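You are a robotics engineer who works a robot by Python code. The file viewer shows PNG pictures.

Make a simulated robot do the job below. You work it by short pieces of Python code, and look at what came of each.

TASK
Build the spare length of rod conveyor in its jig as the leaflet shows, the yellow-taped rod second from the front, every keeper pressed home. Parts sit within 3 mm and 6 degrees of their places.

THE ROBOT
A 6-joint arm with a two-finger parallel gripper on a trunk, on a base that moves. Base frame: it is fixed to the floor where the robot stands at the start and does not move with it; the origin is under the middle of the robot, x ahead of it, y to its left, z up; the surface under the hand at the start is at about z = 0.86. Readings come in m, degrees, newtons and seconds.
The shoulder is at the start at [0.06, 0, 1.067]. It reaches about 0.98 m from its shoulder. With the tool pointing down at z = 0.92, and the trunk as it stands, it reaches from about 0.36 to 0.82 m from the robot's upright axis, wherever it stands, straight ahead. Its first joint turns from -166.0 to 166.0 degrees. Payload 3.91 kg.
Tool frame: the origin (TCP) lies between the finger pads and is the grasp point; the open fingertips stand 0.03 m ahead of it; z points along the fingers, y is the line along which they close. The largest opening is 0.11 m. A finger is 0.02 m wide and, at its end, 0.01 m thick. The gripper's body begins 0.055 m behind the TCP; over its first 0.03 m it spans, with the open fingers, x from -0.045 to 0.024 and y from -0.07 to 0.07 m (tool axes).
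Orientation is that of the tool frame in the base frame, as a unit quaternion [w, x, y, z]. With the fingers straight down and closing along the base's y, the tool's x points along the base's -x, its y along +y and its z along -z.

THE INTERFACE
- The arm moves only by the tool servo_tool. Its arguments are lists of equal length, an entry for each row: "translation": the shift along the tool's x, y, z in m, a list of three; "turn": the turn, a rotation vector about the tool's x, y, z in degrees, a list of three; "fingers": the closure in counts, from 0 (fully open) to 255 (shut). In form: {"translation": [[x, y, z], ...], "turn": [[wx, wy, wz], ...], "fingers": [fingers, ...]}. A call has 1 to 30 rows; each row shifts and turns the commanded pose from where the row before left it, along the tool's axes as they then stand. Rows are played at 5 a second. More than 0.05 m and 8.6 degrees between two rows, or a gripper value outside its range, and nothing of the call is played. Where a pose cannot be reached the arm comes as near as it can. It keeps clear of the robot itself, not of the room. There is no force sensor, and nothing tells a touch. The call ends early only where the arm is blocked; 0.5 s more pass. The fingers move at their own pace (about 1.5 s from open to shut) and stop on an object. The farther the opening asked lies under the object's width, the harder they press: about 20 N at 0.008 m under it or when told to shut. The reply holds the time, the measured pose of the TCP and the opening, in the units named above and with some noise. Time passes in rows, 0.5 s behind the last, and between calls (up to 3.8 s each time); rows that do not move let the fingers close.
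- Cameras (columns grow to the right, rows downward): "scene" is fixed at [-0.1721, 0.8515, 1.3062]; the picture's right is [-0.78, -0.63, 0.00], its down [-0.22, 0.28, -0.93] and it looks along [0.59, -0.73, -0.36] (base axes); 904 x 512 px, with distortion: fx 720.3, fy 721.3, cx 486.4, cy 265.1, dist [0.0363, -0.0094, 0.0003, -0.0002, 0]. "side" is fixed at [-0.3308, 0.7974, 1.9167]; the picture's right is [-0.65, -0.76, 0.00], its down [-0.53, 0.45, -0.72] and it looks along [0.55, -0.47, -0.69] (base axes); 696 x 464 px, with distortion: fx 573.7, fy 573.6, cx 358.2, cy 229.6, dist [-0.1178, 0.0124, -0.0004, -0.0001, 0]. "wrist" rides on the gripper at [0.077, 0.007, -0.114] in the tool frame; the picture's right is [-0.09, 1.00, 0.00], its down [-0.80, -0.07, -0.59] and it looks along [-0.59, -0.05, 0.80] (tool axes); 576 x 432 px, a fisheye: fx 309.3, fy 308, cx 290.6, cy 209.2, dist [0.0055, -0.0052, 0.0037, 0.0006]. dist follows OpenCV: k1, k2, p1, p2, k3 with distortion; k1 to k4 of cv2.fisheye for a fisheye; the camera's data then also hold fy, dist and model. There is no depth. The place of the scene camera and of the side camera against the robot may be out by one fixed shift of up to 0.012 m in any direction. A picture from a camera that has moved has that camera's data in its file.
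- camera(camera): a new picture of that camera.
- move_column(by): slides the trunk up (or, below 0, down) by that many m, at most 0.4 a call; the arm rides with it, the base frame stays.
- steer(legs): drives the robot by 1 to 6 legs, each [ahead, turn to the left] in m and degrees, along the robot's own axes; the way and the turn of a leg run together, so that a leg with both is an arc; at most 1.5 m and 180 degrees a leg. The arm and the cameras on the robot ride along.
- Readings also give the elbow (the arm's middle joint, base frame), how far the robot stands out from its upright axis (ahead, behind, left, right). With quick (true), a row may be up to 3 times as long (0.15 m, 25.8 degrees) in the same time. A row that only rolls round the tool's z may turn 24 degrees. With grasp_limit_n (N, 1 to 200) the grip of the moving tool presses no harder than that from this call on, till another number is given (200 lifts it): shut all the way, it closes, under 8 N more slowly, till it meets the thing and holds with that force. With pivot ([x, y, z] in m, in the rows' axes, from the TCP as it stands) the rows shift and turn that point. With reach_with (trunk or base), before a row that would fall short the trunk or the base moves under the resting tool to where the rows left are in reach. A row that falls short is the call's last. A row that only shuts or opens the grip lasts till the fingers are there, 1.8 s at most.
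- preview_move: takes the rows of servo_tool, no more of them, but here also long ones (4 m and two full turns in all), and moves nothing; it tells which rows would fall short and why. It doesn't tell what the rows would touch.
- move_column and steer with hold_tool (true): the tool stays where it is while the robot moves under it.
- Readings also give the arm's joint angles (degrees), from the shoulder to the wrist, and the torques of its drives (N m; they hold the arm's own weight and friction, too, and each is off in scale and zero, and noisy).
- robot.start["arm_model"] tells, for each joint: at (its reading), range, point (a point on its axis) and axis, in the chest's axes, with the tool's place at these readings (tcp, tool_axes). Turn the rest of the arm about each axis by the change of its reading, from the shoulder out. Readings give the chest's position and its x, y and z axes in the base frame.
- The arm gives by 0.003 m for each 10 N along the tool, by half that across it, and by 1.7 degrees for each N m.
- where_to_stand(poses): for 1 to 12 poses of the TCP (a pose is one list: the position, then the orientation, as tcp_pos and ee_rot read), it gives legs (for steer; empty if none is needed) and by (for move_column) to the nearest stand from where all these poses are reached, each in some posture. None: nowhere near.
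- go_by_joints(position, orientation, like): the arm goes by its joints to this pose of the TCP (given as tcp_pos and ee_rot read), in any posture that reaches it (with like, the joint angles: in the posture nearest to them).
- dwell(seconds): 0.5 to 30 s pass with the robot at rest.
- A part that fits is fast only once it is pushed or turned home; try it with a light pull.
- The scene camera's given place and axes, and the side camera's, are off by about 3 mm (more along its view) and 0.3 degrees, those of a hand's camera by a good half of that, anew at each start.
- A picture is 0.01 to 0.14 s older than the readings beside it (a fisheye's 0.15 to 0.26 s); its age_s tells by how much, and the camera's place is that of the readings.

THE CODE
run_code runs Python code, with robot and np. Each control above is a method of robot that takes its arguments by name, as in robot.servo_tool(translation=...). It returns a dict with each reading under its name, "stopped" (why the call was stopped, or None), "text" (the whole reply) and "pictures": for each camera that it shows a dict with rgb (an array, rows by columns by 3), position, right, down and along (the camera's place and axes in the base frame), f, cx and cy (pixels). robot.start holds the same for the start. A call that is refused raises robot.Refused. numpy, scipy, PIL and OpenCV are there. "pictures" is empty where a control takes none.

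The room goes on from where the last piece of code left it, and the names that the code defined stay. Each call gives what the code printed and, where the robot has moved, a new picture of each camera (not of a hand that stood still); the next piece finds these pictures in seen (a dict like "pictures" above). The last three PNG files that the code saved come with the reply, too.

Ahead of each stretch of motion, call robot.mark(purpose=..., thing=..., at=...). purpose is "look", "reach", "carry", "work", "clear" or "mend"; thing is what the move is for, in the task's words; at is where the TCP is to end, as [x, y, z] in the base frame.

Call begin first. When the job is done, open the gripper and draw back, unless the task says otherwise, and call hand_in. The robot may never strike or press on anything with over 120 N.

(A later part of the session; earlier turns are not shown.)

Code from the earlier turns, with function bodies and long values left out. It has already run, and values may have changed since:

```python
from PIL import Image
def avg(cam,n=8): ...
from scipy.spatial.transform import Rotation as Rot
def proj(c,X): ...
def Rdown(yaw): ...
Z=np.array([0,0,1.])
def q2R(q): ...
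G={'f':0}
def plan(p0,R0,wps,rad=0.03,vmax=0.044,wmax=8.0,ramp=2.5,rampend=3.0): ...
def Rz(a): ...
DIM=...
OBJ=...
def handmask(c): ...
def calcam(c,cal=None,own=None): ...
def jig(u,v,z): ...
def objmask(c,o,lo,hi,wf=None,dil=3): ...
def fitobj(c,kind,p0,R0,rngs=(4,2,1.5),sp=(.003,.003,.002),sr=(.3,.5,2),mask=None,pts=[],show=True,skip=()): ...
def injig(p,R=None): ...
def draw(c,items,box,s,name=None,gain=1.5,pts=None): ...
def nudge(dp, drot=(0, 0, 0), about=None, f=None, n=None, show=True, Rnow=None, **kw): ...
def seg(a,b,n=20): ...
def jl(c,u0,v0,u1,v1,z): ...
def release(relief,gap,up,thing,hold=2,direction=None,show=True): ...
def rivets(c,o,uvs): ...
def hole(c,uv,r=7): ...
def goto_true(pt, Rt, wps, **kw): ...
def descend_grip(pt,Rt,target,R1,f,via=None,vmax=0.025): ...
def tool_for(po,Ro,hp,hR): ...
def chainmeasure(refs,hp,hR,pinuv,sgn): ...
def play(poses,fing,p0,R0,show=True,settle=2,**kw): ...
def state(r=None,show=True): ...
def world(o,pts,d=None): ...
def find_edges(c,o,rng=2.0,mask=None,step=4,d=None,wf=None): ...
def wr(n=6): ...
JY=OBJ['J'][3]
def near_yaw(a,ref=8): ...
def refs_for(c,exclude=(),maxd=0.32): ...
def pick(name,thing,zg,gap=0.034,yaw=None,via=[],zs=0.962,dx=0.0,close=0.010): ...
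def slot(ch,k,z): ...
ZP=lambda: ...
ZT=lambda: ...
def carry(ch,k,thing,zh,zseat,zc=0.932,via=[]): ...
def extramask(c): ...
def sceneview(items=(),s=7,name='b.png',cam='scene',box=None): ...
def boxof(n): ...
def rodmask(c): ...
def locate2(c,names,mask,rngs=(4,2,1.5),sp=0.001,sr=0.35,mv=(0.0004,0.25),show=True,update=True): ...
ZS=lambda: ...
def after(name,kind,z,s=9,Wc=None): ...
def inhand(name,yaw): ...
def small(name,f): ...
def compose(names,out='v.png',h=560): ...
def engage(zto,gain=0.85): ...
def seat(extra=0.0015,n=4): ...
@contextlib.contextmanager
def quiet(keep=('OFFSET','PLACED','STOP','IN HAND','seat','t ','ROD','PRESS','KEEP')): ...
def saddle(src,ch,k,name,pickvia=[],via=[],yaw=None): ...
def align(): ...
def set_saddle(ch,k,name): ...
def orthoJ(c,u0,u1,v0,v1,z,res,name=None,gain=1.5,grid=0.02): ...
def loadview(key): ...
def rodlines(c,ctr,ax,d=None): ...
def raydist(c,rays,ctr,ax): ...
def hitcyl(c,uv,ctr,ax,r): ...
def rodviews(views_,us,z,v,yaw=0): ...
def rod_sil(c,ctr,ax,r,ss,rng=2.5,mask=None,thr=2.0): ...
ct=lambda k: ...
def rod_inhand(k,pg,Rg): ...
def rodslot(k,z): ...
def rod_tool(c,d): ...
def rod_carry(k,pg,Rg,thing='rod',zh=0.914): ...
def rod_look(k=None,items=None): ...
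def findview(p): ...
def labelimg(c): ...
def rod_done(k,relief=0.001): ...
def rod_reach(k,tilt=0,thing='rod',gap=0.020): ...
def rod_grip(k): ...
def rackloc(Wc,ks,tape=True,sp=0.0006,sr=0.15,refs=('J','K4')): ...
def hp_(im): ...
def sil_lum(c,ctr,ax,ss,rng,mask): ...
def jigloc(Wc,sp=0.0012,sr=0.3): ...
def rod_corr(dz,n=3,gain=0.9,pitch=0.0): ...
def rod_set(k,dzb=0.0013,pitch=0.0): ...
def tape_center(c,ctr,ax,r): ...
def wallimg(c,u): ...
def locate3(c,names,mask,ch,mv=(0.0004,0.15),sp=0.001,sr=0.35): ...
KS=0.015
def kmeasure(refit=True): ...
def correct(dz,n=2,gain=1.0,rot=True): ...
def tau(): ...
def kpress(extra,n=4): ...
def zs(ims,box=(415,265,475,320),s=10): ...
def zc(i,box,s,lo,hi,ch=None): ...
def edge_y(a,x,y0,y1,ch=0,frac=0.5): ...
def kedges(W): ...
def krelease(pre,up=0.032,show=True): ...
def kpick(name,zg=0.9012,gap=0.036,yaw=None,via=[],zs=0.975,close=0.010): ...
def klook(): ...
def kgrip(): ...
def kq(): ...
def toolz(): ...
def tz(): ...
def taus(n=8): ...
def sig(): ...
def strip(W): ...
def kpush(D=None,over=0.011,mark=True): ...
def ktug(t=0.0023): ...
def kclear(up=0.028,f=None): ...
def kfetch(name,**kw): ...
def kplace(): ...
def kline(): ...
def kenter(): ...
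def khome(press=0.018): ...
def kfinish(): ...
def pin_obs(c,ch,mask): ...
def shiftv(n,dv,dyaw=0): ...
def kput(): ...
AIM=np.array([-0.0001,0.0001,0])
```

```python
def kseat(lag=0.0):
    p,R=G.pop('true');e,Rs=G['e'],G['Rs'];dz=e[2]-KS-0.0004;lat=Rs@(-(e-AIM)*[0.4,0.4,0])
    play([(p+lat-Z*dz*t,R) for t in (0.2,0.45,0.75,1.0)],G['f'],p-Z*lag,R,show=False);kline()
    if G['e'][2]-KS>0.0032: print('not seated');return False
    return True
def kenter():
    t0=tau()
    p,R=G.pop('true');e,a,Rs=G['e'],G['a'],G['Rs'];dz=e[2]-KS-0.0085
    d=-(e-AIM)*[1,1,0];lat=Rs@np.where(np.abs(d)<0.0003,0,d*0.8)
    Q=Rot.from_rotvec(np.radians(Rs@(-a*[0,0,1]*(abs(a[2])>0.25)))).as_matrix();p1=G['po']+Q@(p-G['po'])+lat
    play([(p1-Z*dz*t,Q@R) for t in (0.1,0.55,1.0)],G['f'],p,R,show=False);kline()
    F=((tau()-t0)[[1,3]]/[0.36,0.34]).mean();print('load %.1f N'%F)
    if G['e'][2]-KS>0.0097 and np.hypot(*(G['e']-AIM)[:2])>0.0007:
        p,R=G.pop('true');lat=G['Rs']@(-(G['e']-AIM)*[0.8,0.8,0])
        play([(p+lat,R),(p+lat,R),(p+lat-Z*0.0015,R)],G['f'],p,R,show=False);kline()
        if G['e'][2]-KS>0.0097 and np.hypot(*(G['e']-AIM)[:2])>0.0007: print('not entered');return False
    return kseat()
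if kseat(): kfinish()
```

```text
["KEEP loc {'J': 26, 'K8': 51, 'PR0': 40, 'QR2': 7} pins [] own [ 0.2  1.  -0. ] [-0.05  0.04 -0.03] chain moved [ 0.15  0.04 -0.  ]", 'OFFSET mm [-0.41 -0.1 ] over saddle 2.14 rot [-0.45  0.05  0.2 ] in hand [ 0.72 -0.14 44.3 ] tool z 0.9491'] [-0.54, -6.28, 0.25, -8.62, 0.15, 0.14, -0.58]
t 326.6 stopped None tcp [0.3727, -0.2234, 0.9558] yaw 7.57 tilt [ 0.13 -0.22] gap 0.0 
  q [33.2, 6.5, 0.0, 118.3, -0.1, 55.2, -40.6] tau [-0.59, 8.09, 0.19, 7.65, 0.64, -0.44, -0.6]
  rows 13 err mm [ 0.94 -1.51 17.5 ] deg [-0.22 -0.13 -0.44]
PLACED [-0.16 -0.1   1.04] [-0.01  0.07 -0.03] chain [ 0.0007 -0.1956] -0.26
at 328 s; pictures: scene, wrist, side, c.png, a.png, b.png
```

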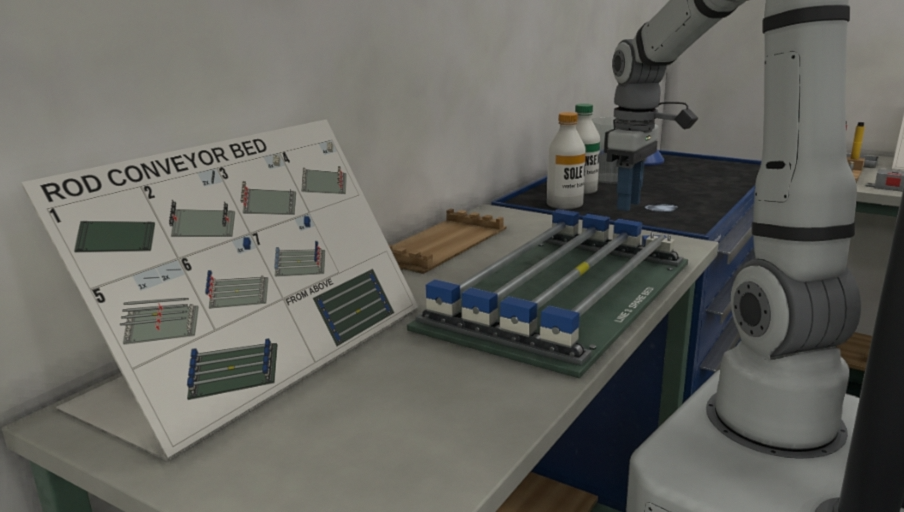

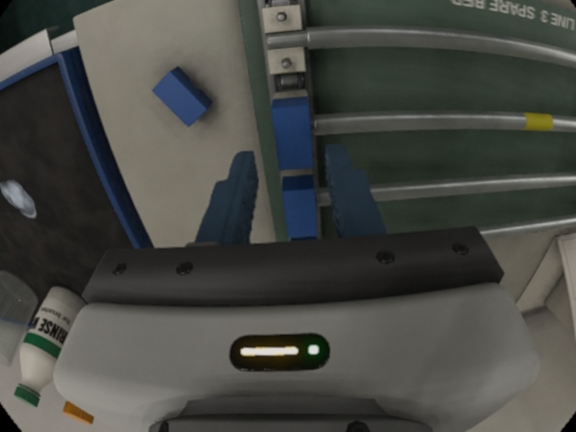

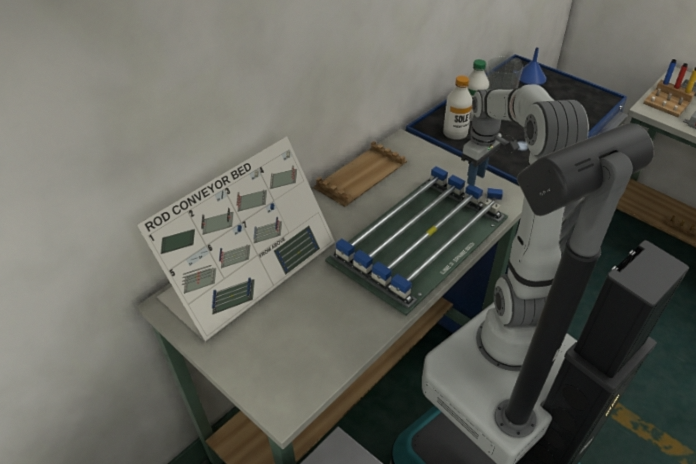

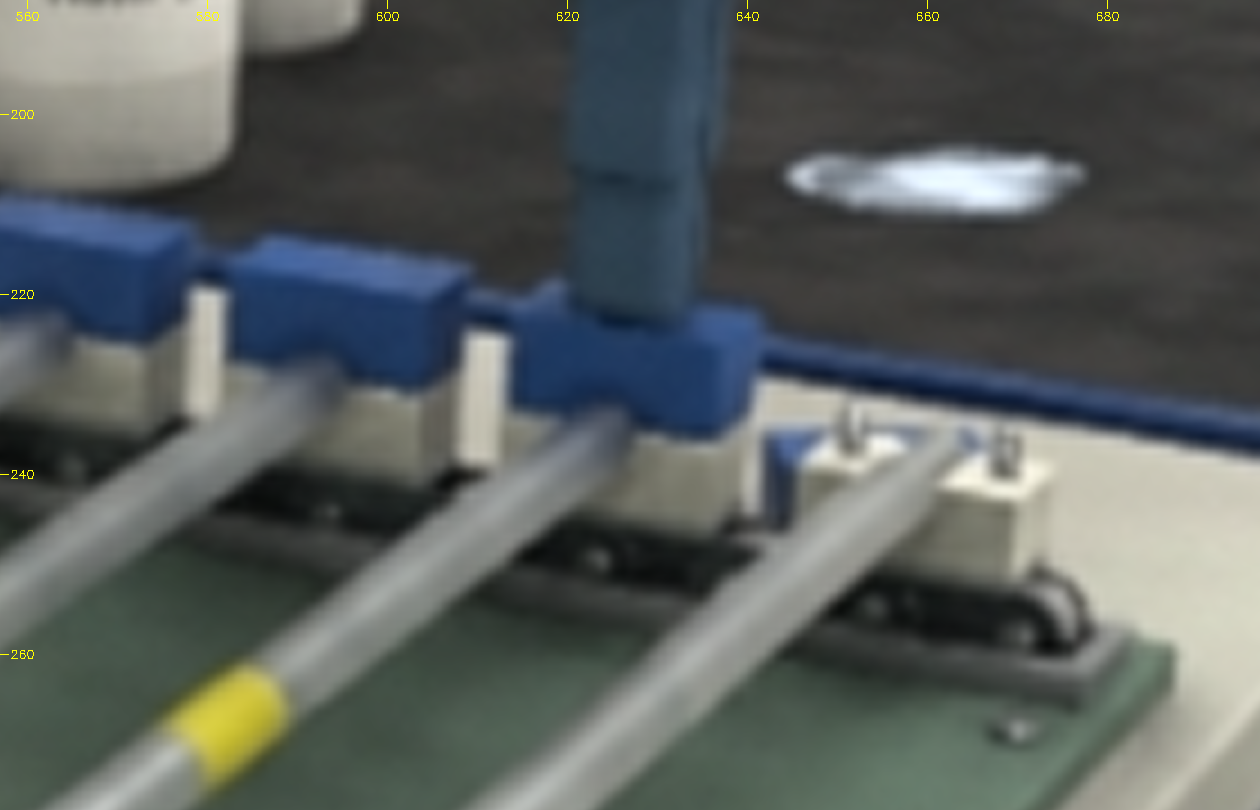

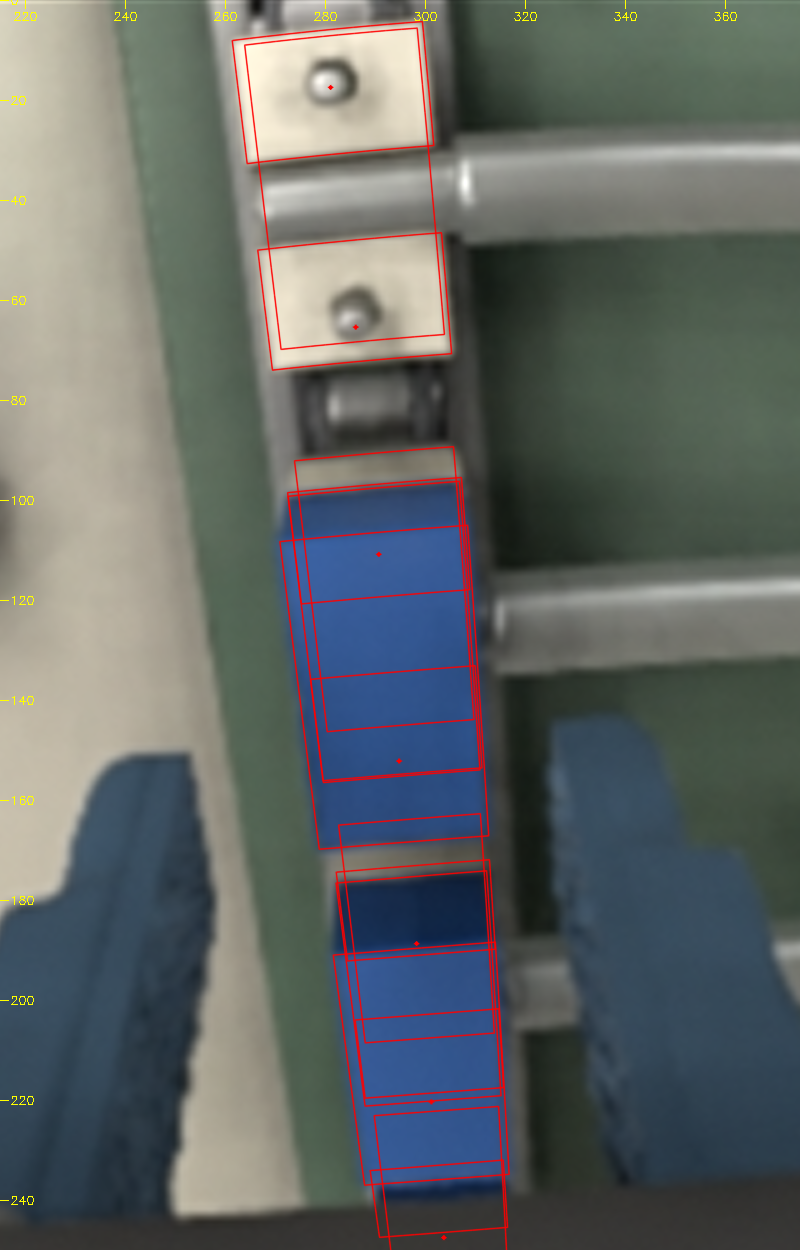

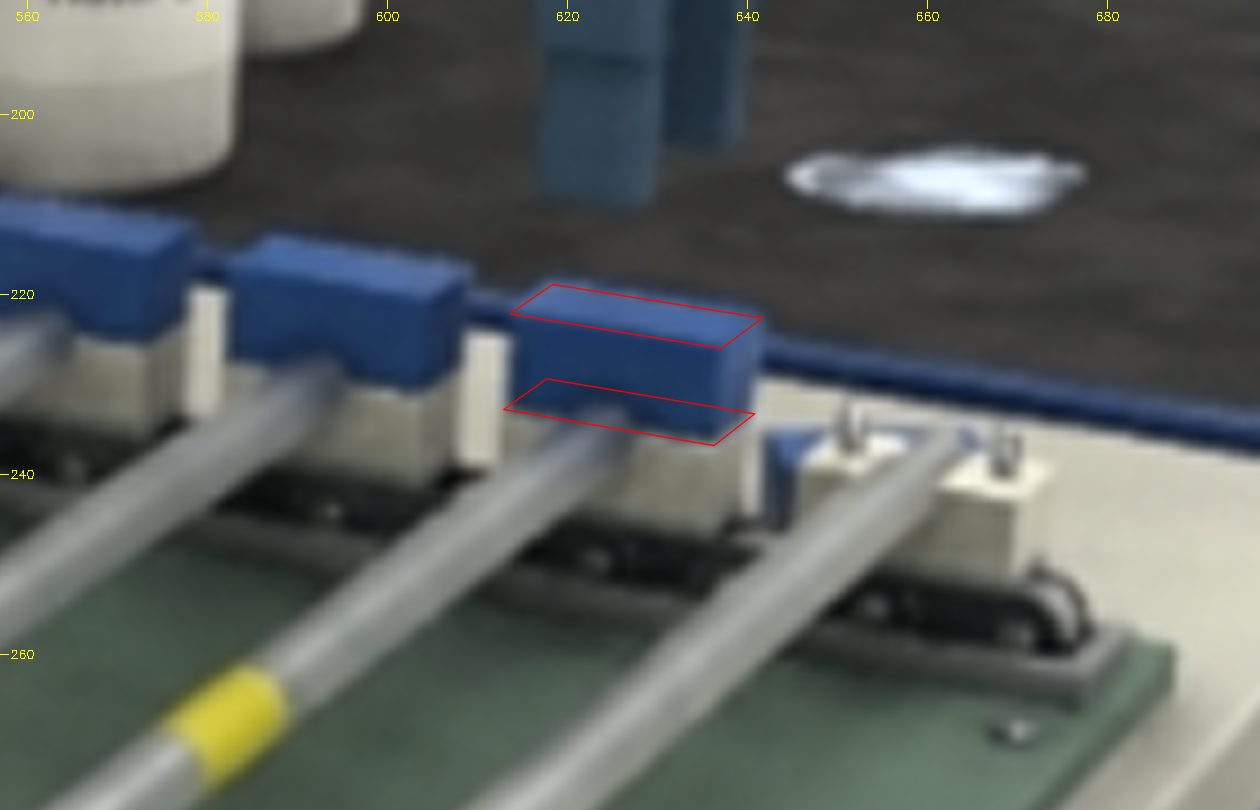

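```python
AIM=np.array([-0.0004,0.0,0])
if kfetch('K8',zs=0.982):
    kgrip()
    if 0.019<G['r']['finger_gap']<0.024:
        carry('CR2',0,'keeper',ZT()+0.0052,DIM['zt']+ZS()+0.016,zc=0.936)
```

```text
t 330.4 stopped None tcp [0.3604, -0.3069, 0.9212] yaw 40.75 tilt [-0.4  0.1] gap 0.0359 
['t 330.4 stopped None tcp [0.3604, -0.3069, 0.9212] yaw 40.75 tilt [-0.4  0.1] gap 0.0359 ', 'fit K n 71 med 0.08 pts [] d [ 0.44 -0.29  1.09] [-0.   -0.01 -0.18]', 'SEEN [ 0.3597 -0.3087  0.8585] yaw 40.31 from tool [  0.1  -1.2 -62.7] tool yaw 40.80']
t 332.5 stopped None tcp [0.3601, -0.3083, 0.9021] yaw 40.24 tilt [ 0.4 -0.1] gap 0.0216 
  q [43.3, 15.8, 0.0, 115.5, 0.2, 48.4, -83.8] tau [0.0, -11.09, -0.01, -10.0, 0.02, 0.2, -0.58]
  rows 7 err mm [-0.44 -0.23 -0.19] deg [-0.1  -0.4  -0.07]
located {'J': (17, 0.08), 'PR0': (10, 0.59)} 
  own [-0.19 -0.82 -1.12] [ 0.14 -0.1   0.09] sd [0.73 0.56 0.82] tool [ 0.3592 -0.3094  0.9012] yaw 40.33 tilt [0.44 0.02]
  moved {'PR0': [-0.04, 0.36, -0.63]}
fit K n 31 med 0.09 pts [] d [-0.32 -0.05  0.16] [ 0.01  0.   -0.11]
IN HAND [-0.24 -0.05 43.64] [ 0.2803  0.3532 -0.1135]
t 335.1 stopped None tcp [0.3148, -0.2284, 0.9628] yaw 7.80 tilt [ 0.14 -0.34] gap 0.0216 
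  q [39.0, -0.2, 0.0, 125.0, -0.3, 54.8, -46.5] tau [-0.41, -6.49, 0.28, -10.21, 0.03, 0.16, -0.59]
  rows 12 err mm [1.26 1.08 0.96] deg [-0.1   0.25  0.  ]
KEEP loc {'J': 28, 'PR0': 8, 'QR1': 1} pins [] own [-0.3 -0.   0.2] [-0.07  0.17 -0.08] chain moved [-0.19 -0.09 -0.  ]
fit K n 20 med 0.13 pts [] d [-0.1  -0.04  0.03] [0.   0.02 0.02]
OFFSET mm [0.55 0.66] over saddle 16.48 rot [-0.13  0.45 -0.09] in hand [-0.14 -0.08 43.61] tool z 0.9628
at 335 s; pictures: scene, wrist, side, c.png, a.png
```

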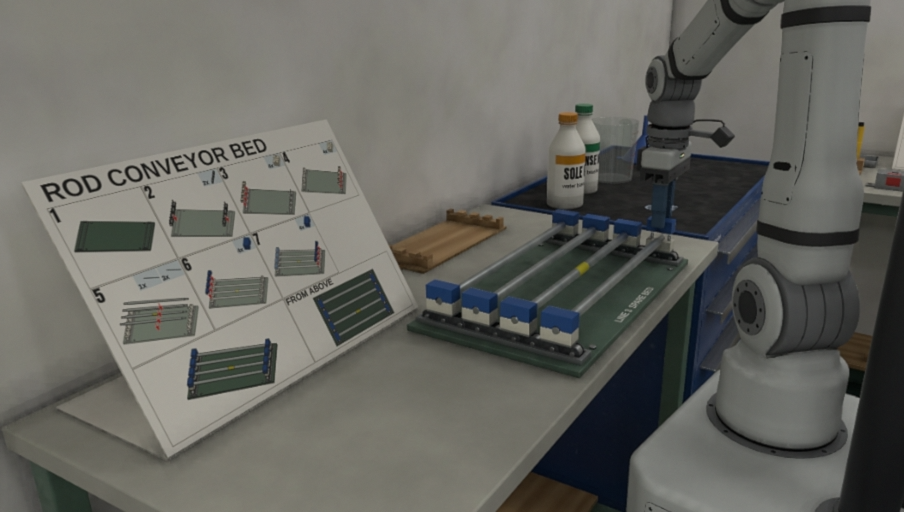

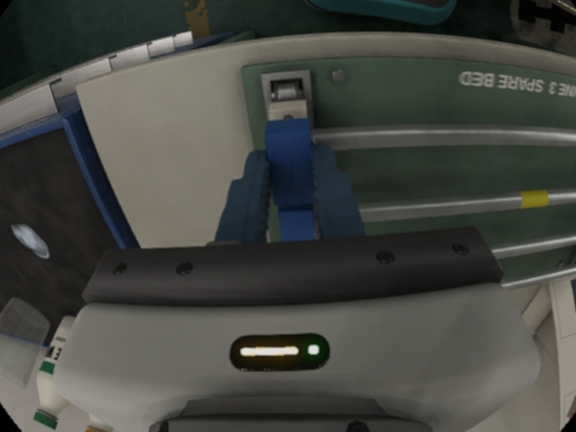

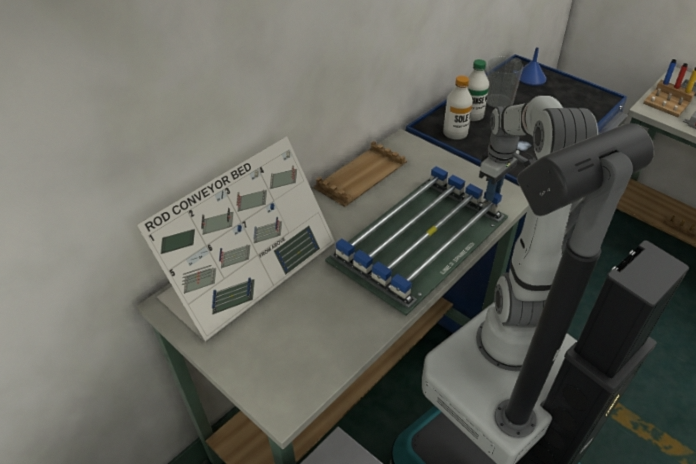

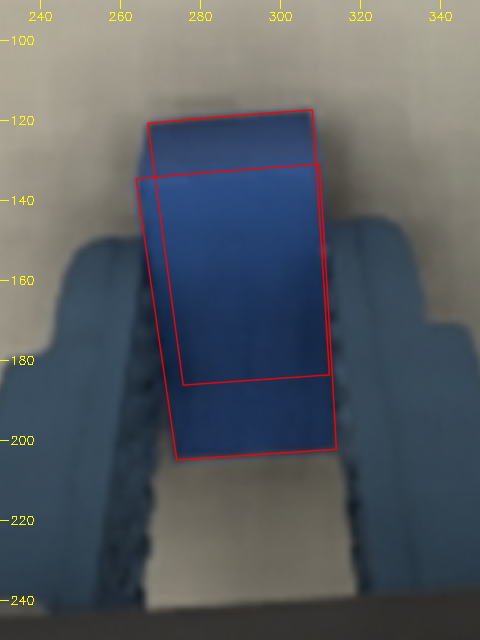

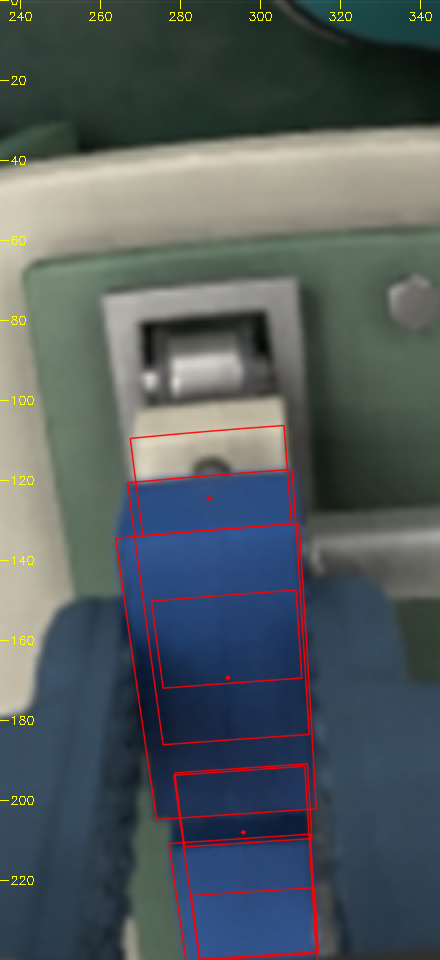

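```python
AIM=np.array([-0.0003,0.0002,0])
if kenter():
    khome();sceneview([],s=9,name='c.png')
```

```text
["KEEP loc {'J': 27, 'PR0': 3} pins [] own [ 0.1 -0.   0.1] [-0.02  0.02 -0.03] chain moved [-0.17 -0.04  0.  ]", 'OFFSET mm [-0.25 -0.  ] over saddle 8.41 rot [-0.1   0.31 -0.05] in hand [-0.13 -0.07 43.59] tool z 0.9547'] [-0.14, -6.6, 0.3, -10.53, 0.14, 0.25, -0.62]
load -0.6 N
    ["KEEP loc {'J': 28, 'PR0': 6, 'QR1': 8} pins [] own [-0.2  0.1  0.1] [-0.01  0.32 -0.04] chain moved [-0.02 -0.   -0.  ]", 'OFFSET mm [ 0.59 -0.1 ] over saddle 0.49 rot [-0.05  0.6  -0.06] in hand [-0.26 -0.08 43.75] tool z 0.9469'] [-1.14, -5.71, 0.28, -9.02, 0.79, 0.29, -0.64]
t 341.7 stopped None tcp [0.3131, -0.2288, 0.9573] yaw 7.80 tilt [0.34 0.14] gap 0.0001 
  q [39.5, 0.5, 0.0, 125.4, 0.4, 54.0, -47.4] tau [1.22, 8.98, 0.06, 7.92, -1.35, -1.03, -0.49]
  rows 13 err mm [-0.59  0.99 19.  ] deg [ 0.14 -0.34  0.07]
at 342 s; pictures: scene, wrist, side, a.png, c.png
```

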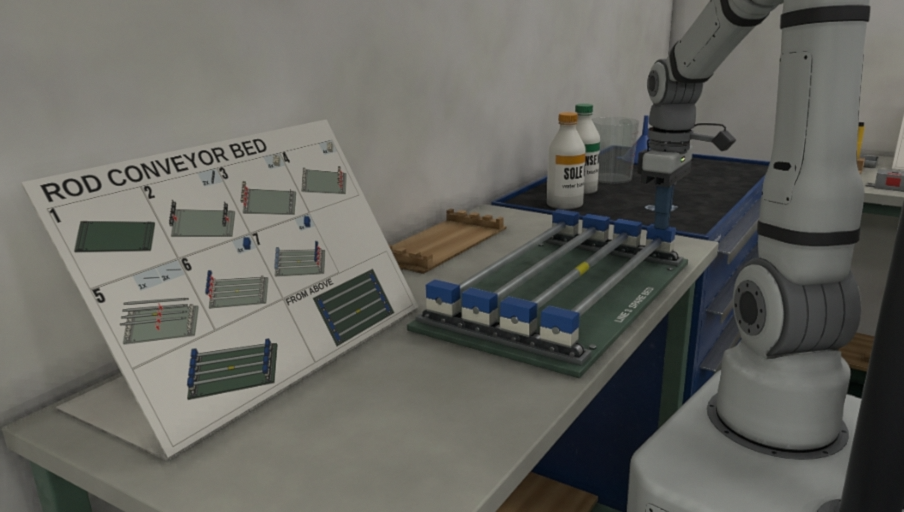

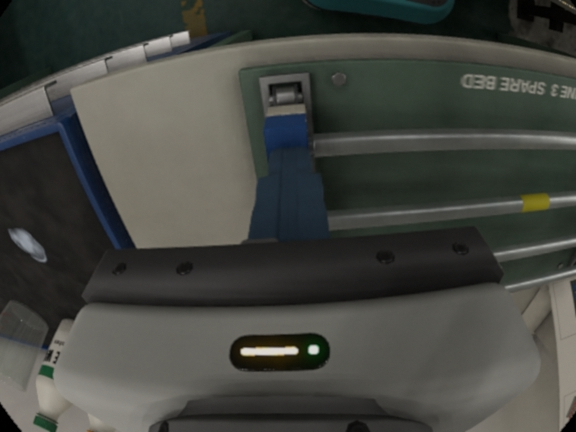

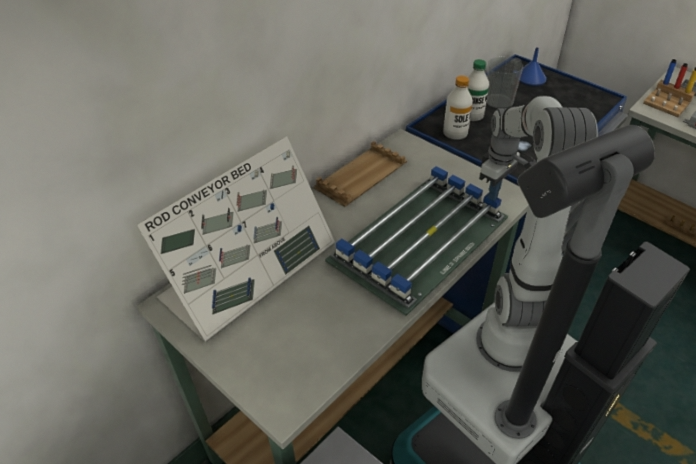

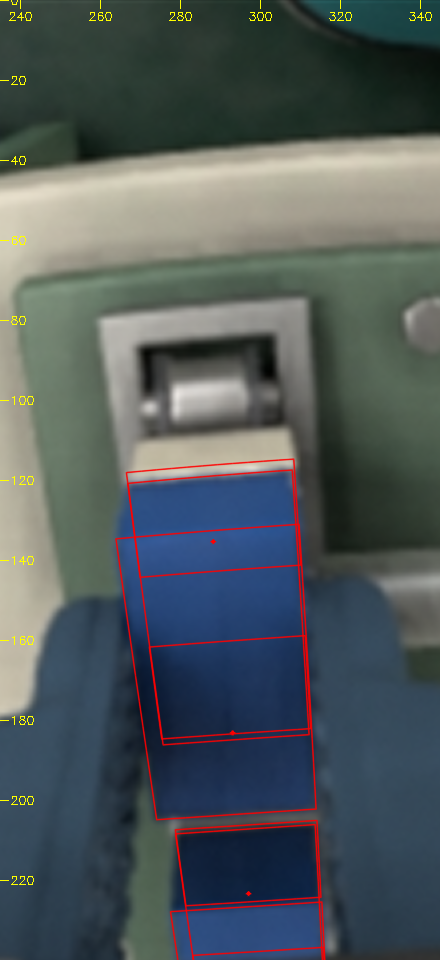

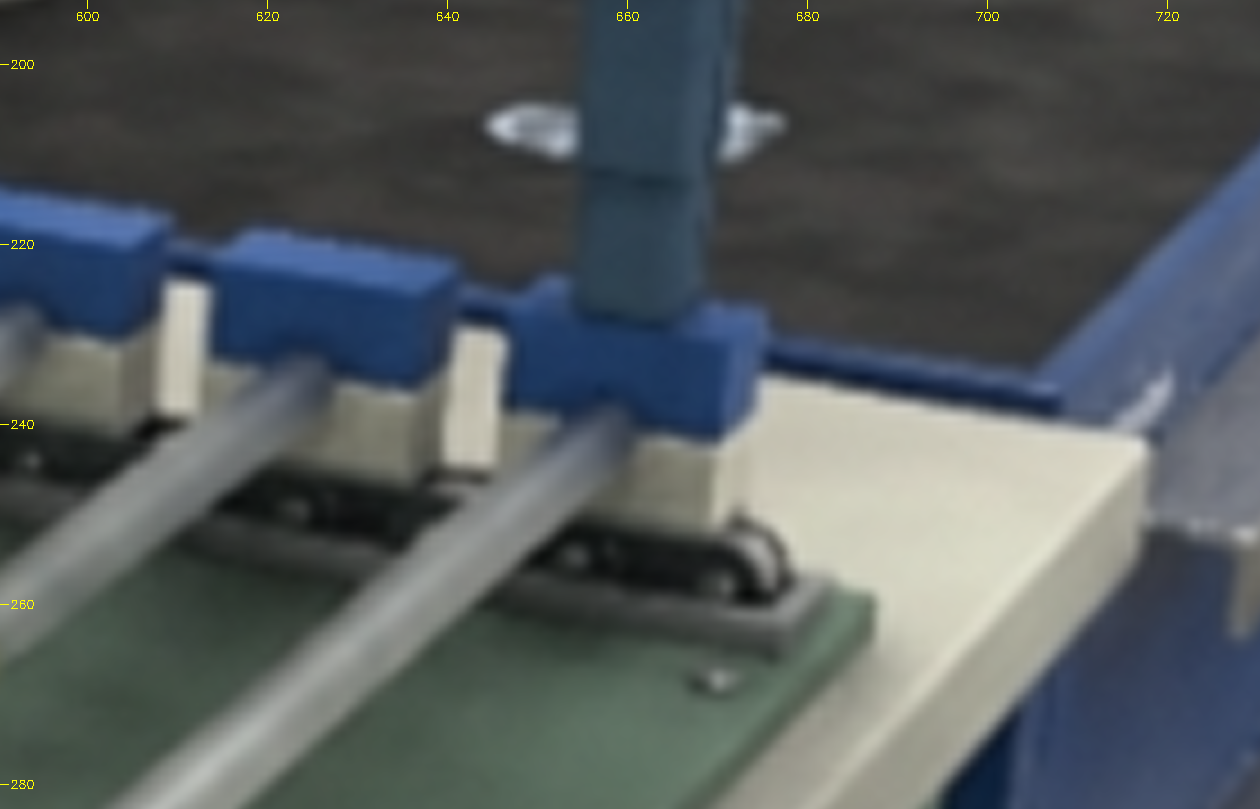

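```python
p,R=state(show=False);pre=G['pre'];pT=np.array([0.385,-0.06,1.12])
robot.mark(purpose='clear',thing='rod conveyor',at=[float(x) for x in pT])
poses=[(p-Z*pre*0.5,R),(p+Z*0.001,R)]+plan(p,R,[(p+Z*0.07,R),(pT,Rdown(JY))],rad=0.05,rampend=3)
play(poses,[255]*4+[0]*(len(poses)-4),p-Z*pre,R,settle=3)
Wf=wr();Sf=avg('scene',12);Df=avg('side',12)
Image.fromarray(np.clip(Wf['f32'][0:250]*1.5,0,255).astype(np.uint8)).resize((1728,750),Image.BICUBIC).save('a.png')
Image.fromarray(np.clip(Sf['f32'][195:385,395:705]*1.5,0,255).astype(np.uint8)).resize((1550,950),Image.BICUBIC).save('b.png')
Image.fromarray(np.clip(Sf['f32'][110:460,20:420]*1.5,0,255).astype(np.uint8)).resize((1400,1225),Image.BICUBIC).save('c.png')
```

```text
t 344.6 stopped None tcp [0.3891, -0.0612, 1.1186] yaw 7.57 tilt [-0.01  0.11] gap 0.1099 
  q [9.9, -6.8, 0.0, 106.6, 0.1, 80.3, -17.4] tau [-0.09, -4.59, 0.08, -11.56, 0.18, 0.21, -0.65]
  rows 14 err mm [ 3.3 -1.8 -1.4] deg [ 0.11  0.01 -0.37]
at 345 s; pictures: scene, wrist, side, a.png, b.png, c.png
```

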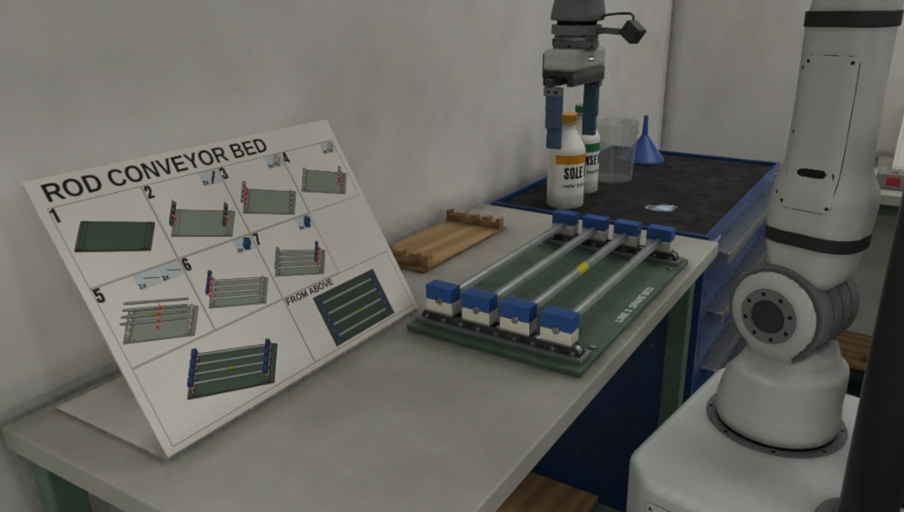

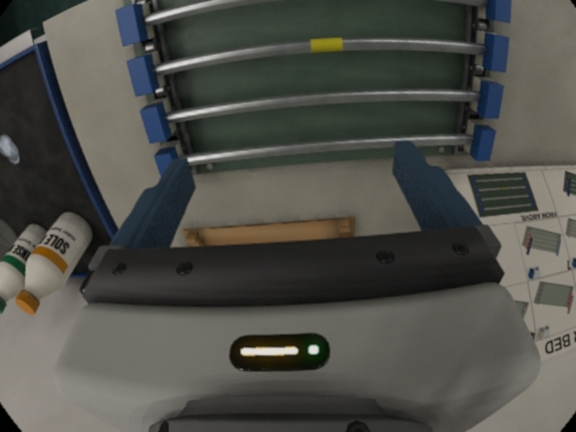

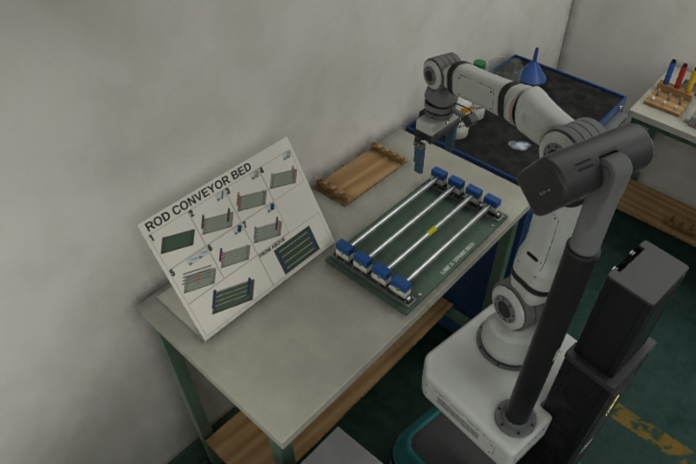

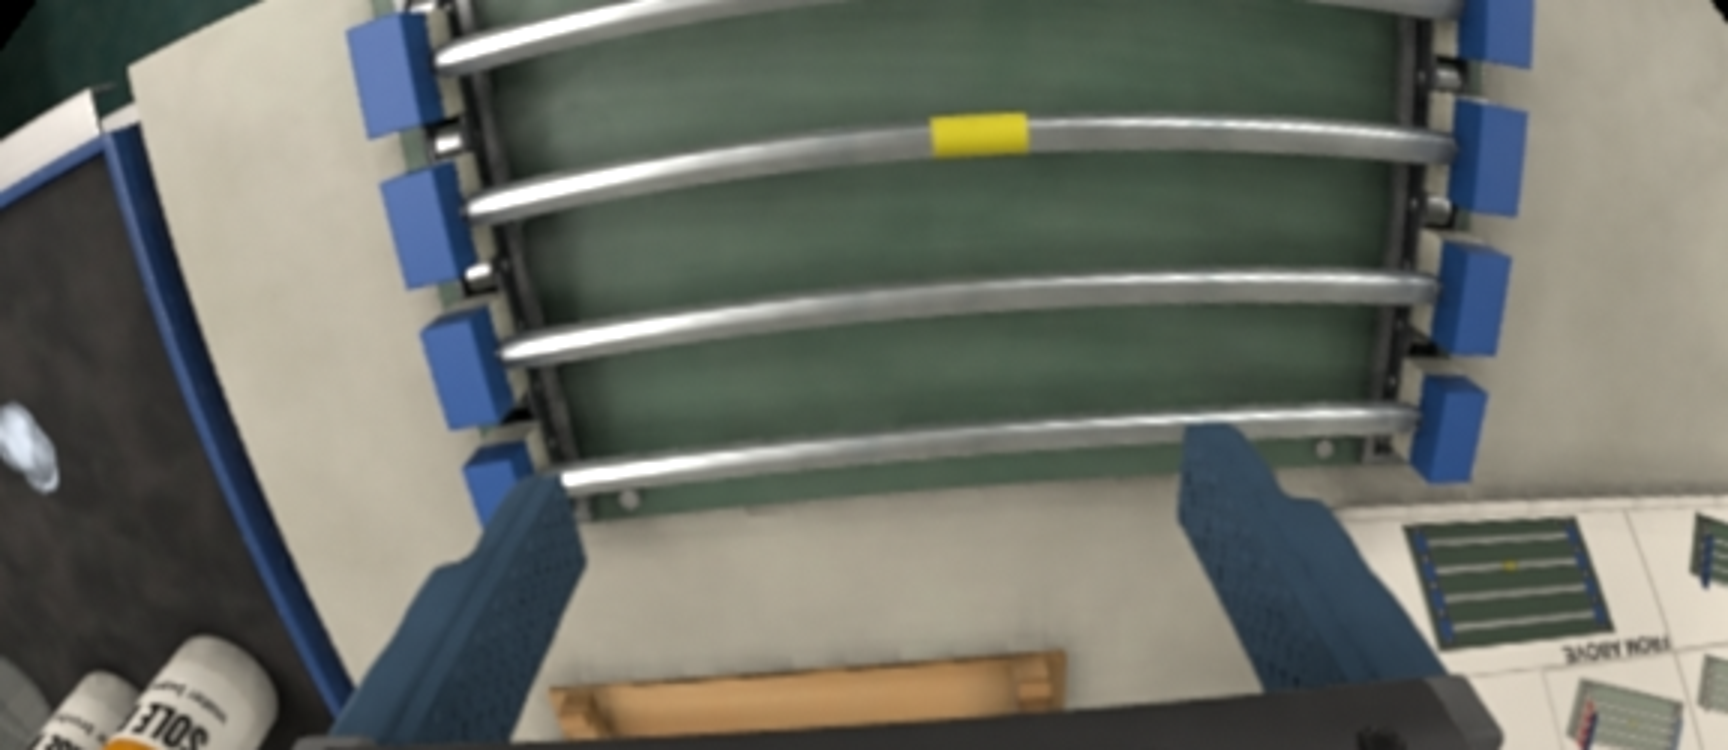

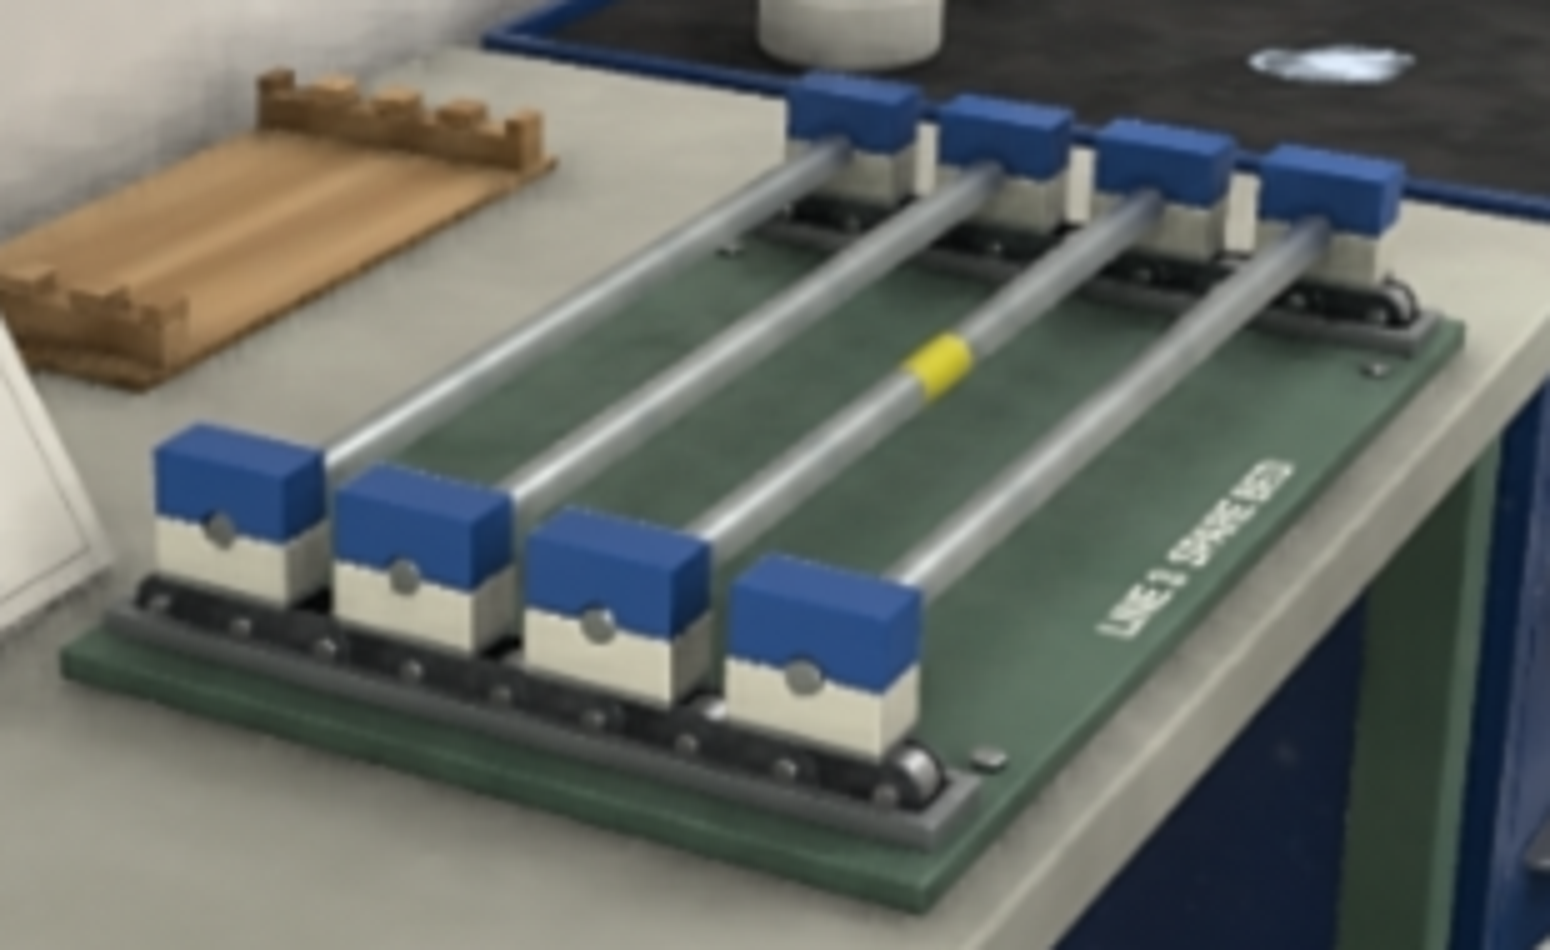

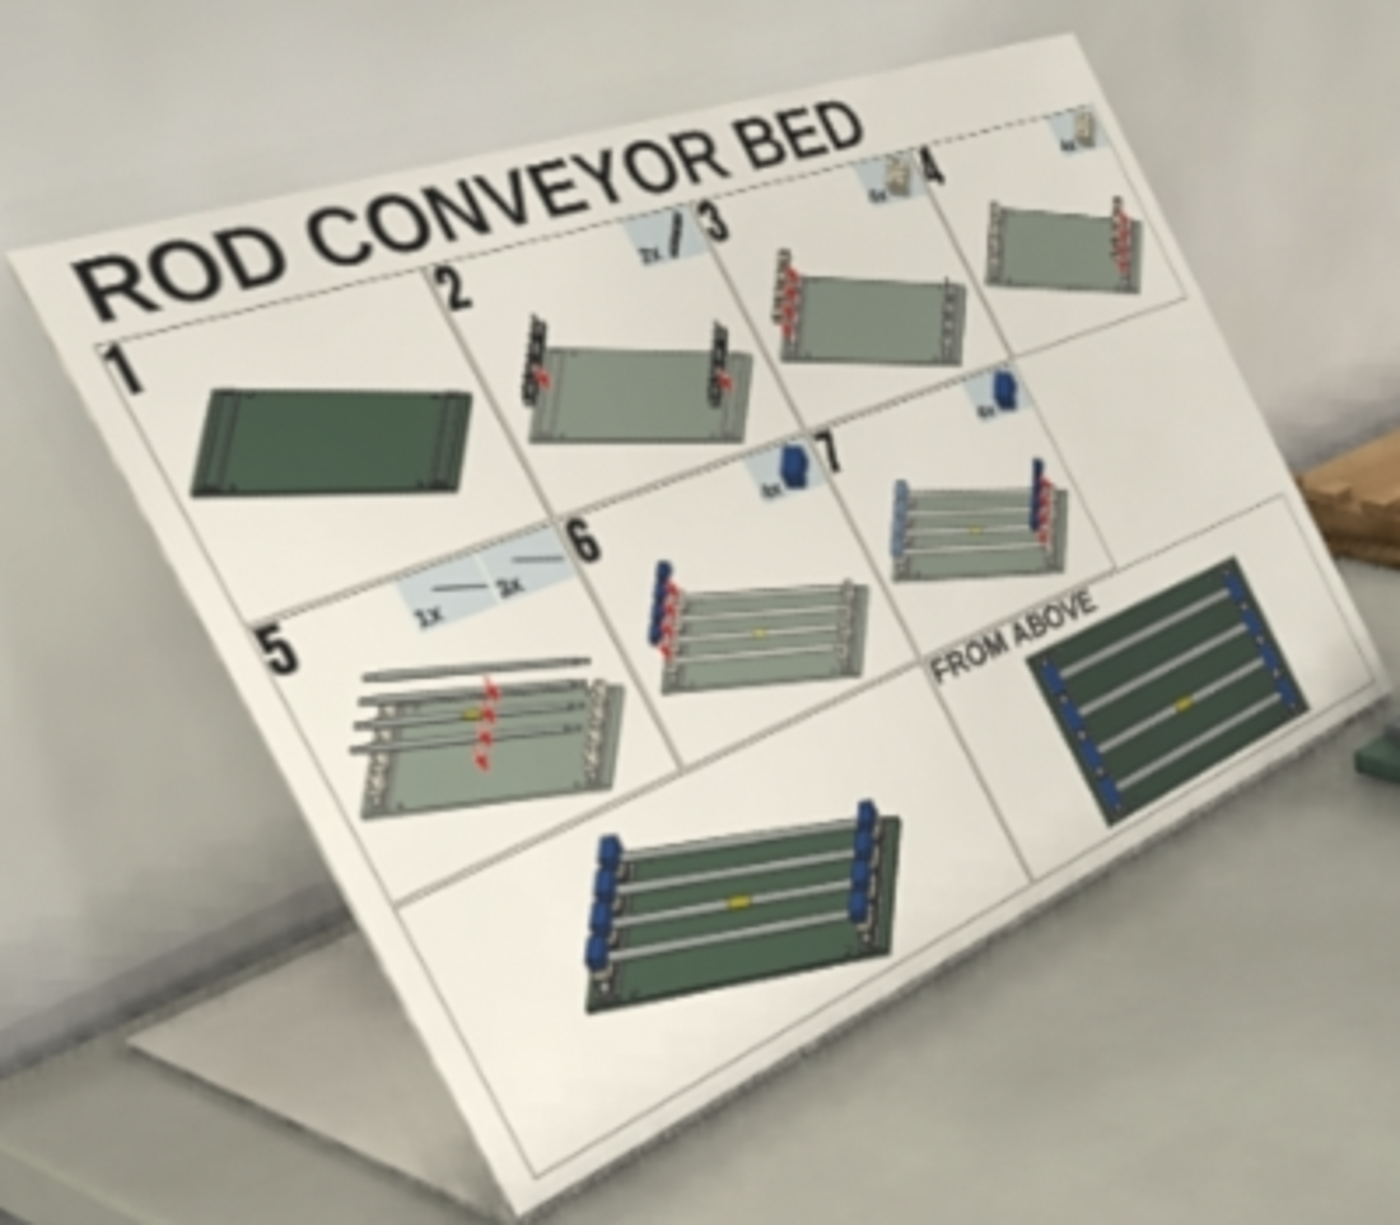

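```python
S0=robot.start['pictures']['scene']['rgb'].astype(np.float32)
print('start cam',robot.start['pictures']['scene']['position'],'now',Sf['position'])
Image.fromarray(np.vstack([np.clip(S0*1.4,0,255),np.clip(Sf['f32']*1.4,0,255)]).astype(np.uint8)).save('a.png')
# keepers in the final wrist picture
c=calcam(Wf);refs=refs_for(c)
with quiet(): own=locate2(Wf,refs,handmask(Wf),update=False,mv=(0.0005,0.3))
c=calcam(Wf,own=own)
a=Wf['f32'];m=(a[...,0]>1.8*a[...,2])&(a[...,1]>1.8*a[...,2])&(a[...,0]>70);m[100:]=0
ys,xs=np.nonzero(m);print('tape px',xs.mean(),ys.mean(),xs.min(),xs.max())
print('nominal tape centre px',proj(c,jig(-DIM['pitch'],0,0.9040)),'1 mm in v ->',proj(c,jig(-DIM['pitch'],0.001,0.9040))-proj(c,jig(-DIM['pitch'],0,0.9040)))
draw(c,[('K',world(OBJ[n],[0,0,0]),Rz(OBJ[n][3])) for n in OBJ if n[0]=='Q'],(100,0,530,190),4,'b.png',gain=1.5)
```

```text
start cam [-0.1721  0.8515  1.3062] now [-0.1721  0.8515  1.3062]

tape px 326.12866817155754 44.17381489841986 310 342
nominal tape centre px [324.6864  44.6172] 1 mm in v -> [ 0.9759 -0.0547]
at 345 s; pictures: a.png, b.png
```

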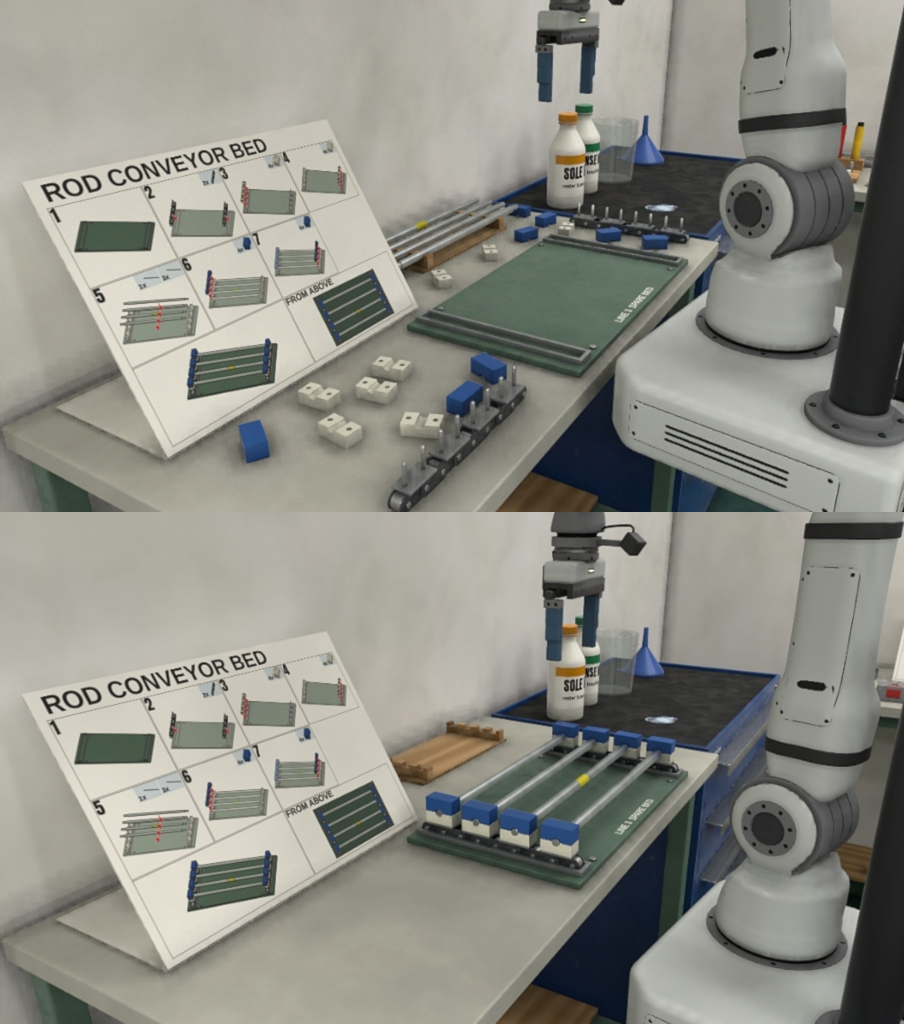

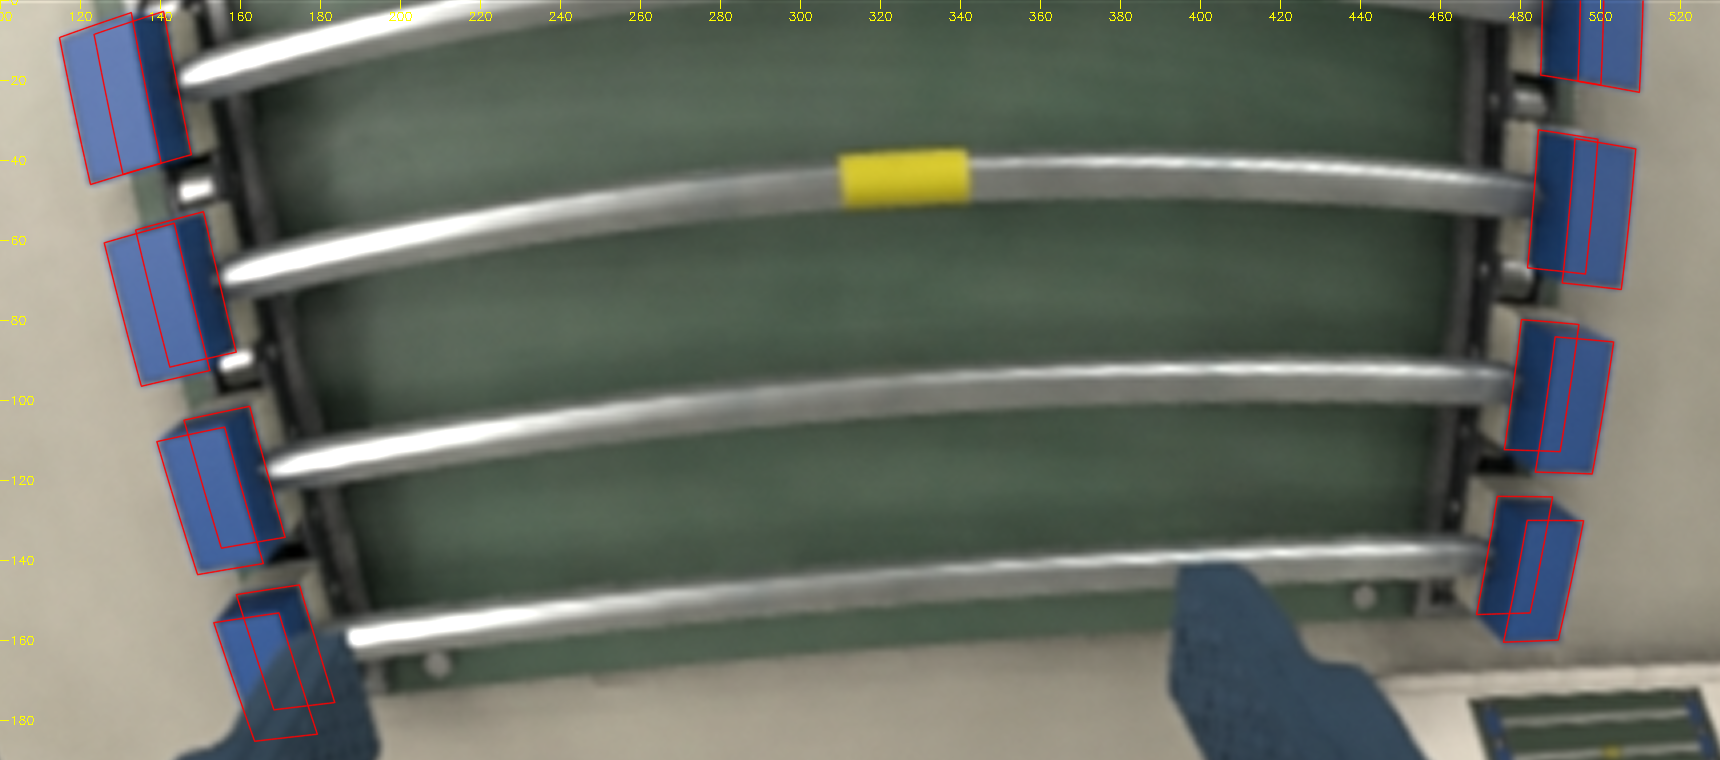

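Request:
hand_in()

```text
Handed in.
```

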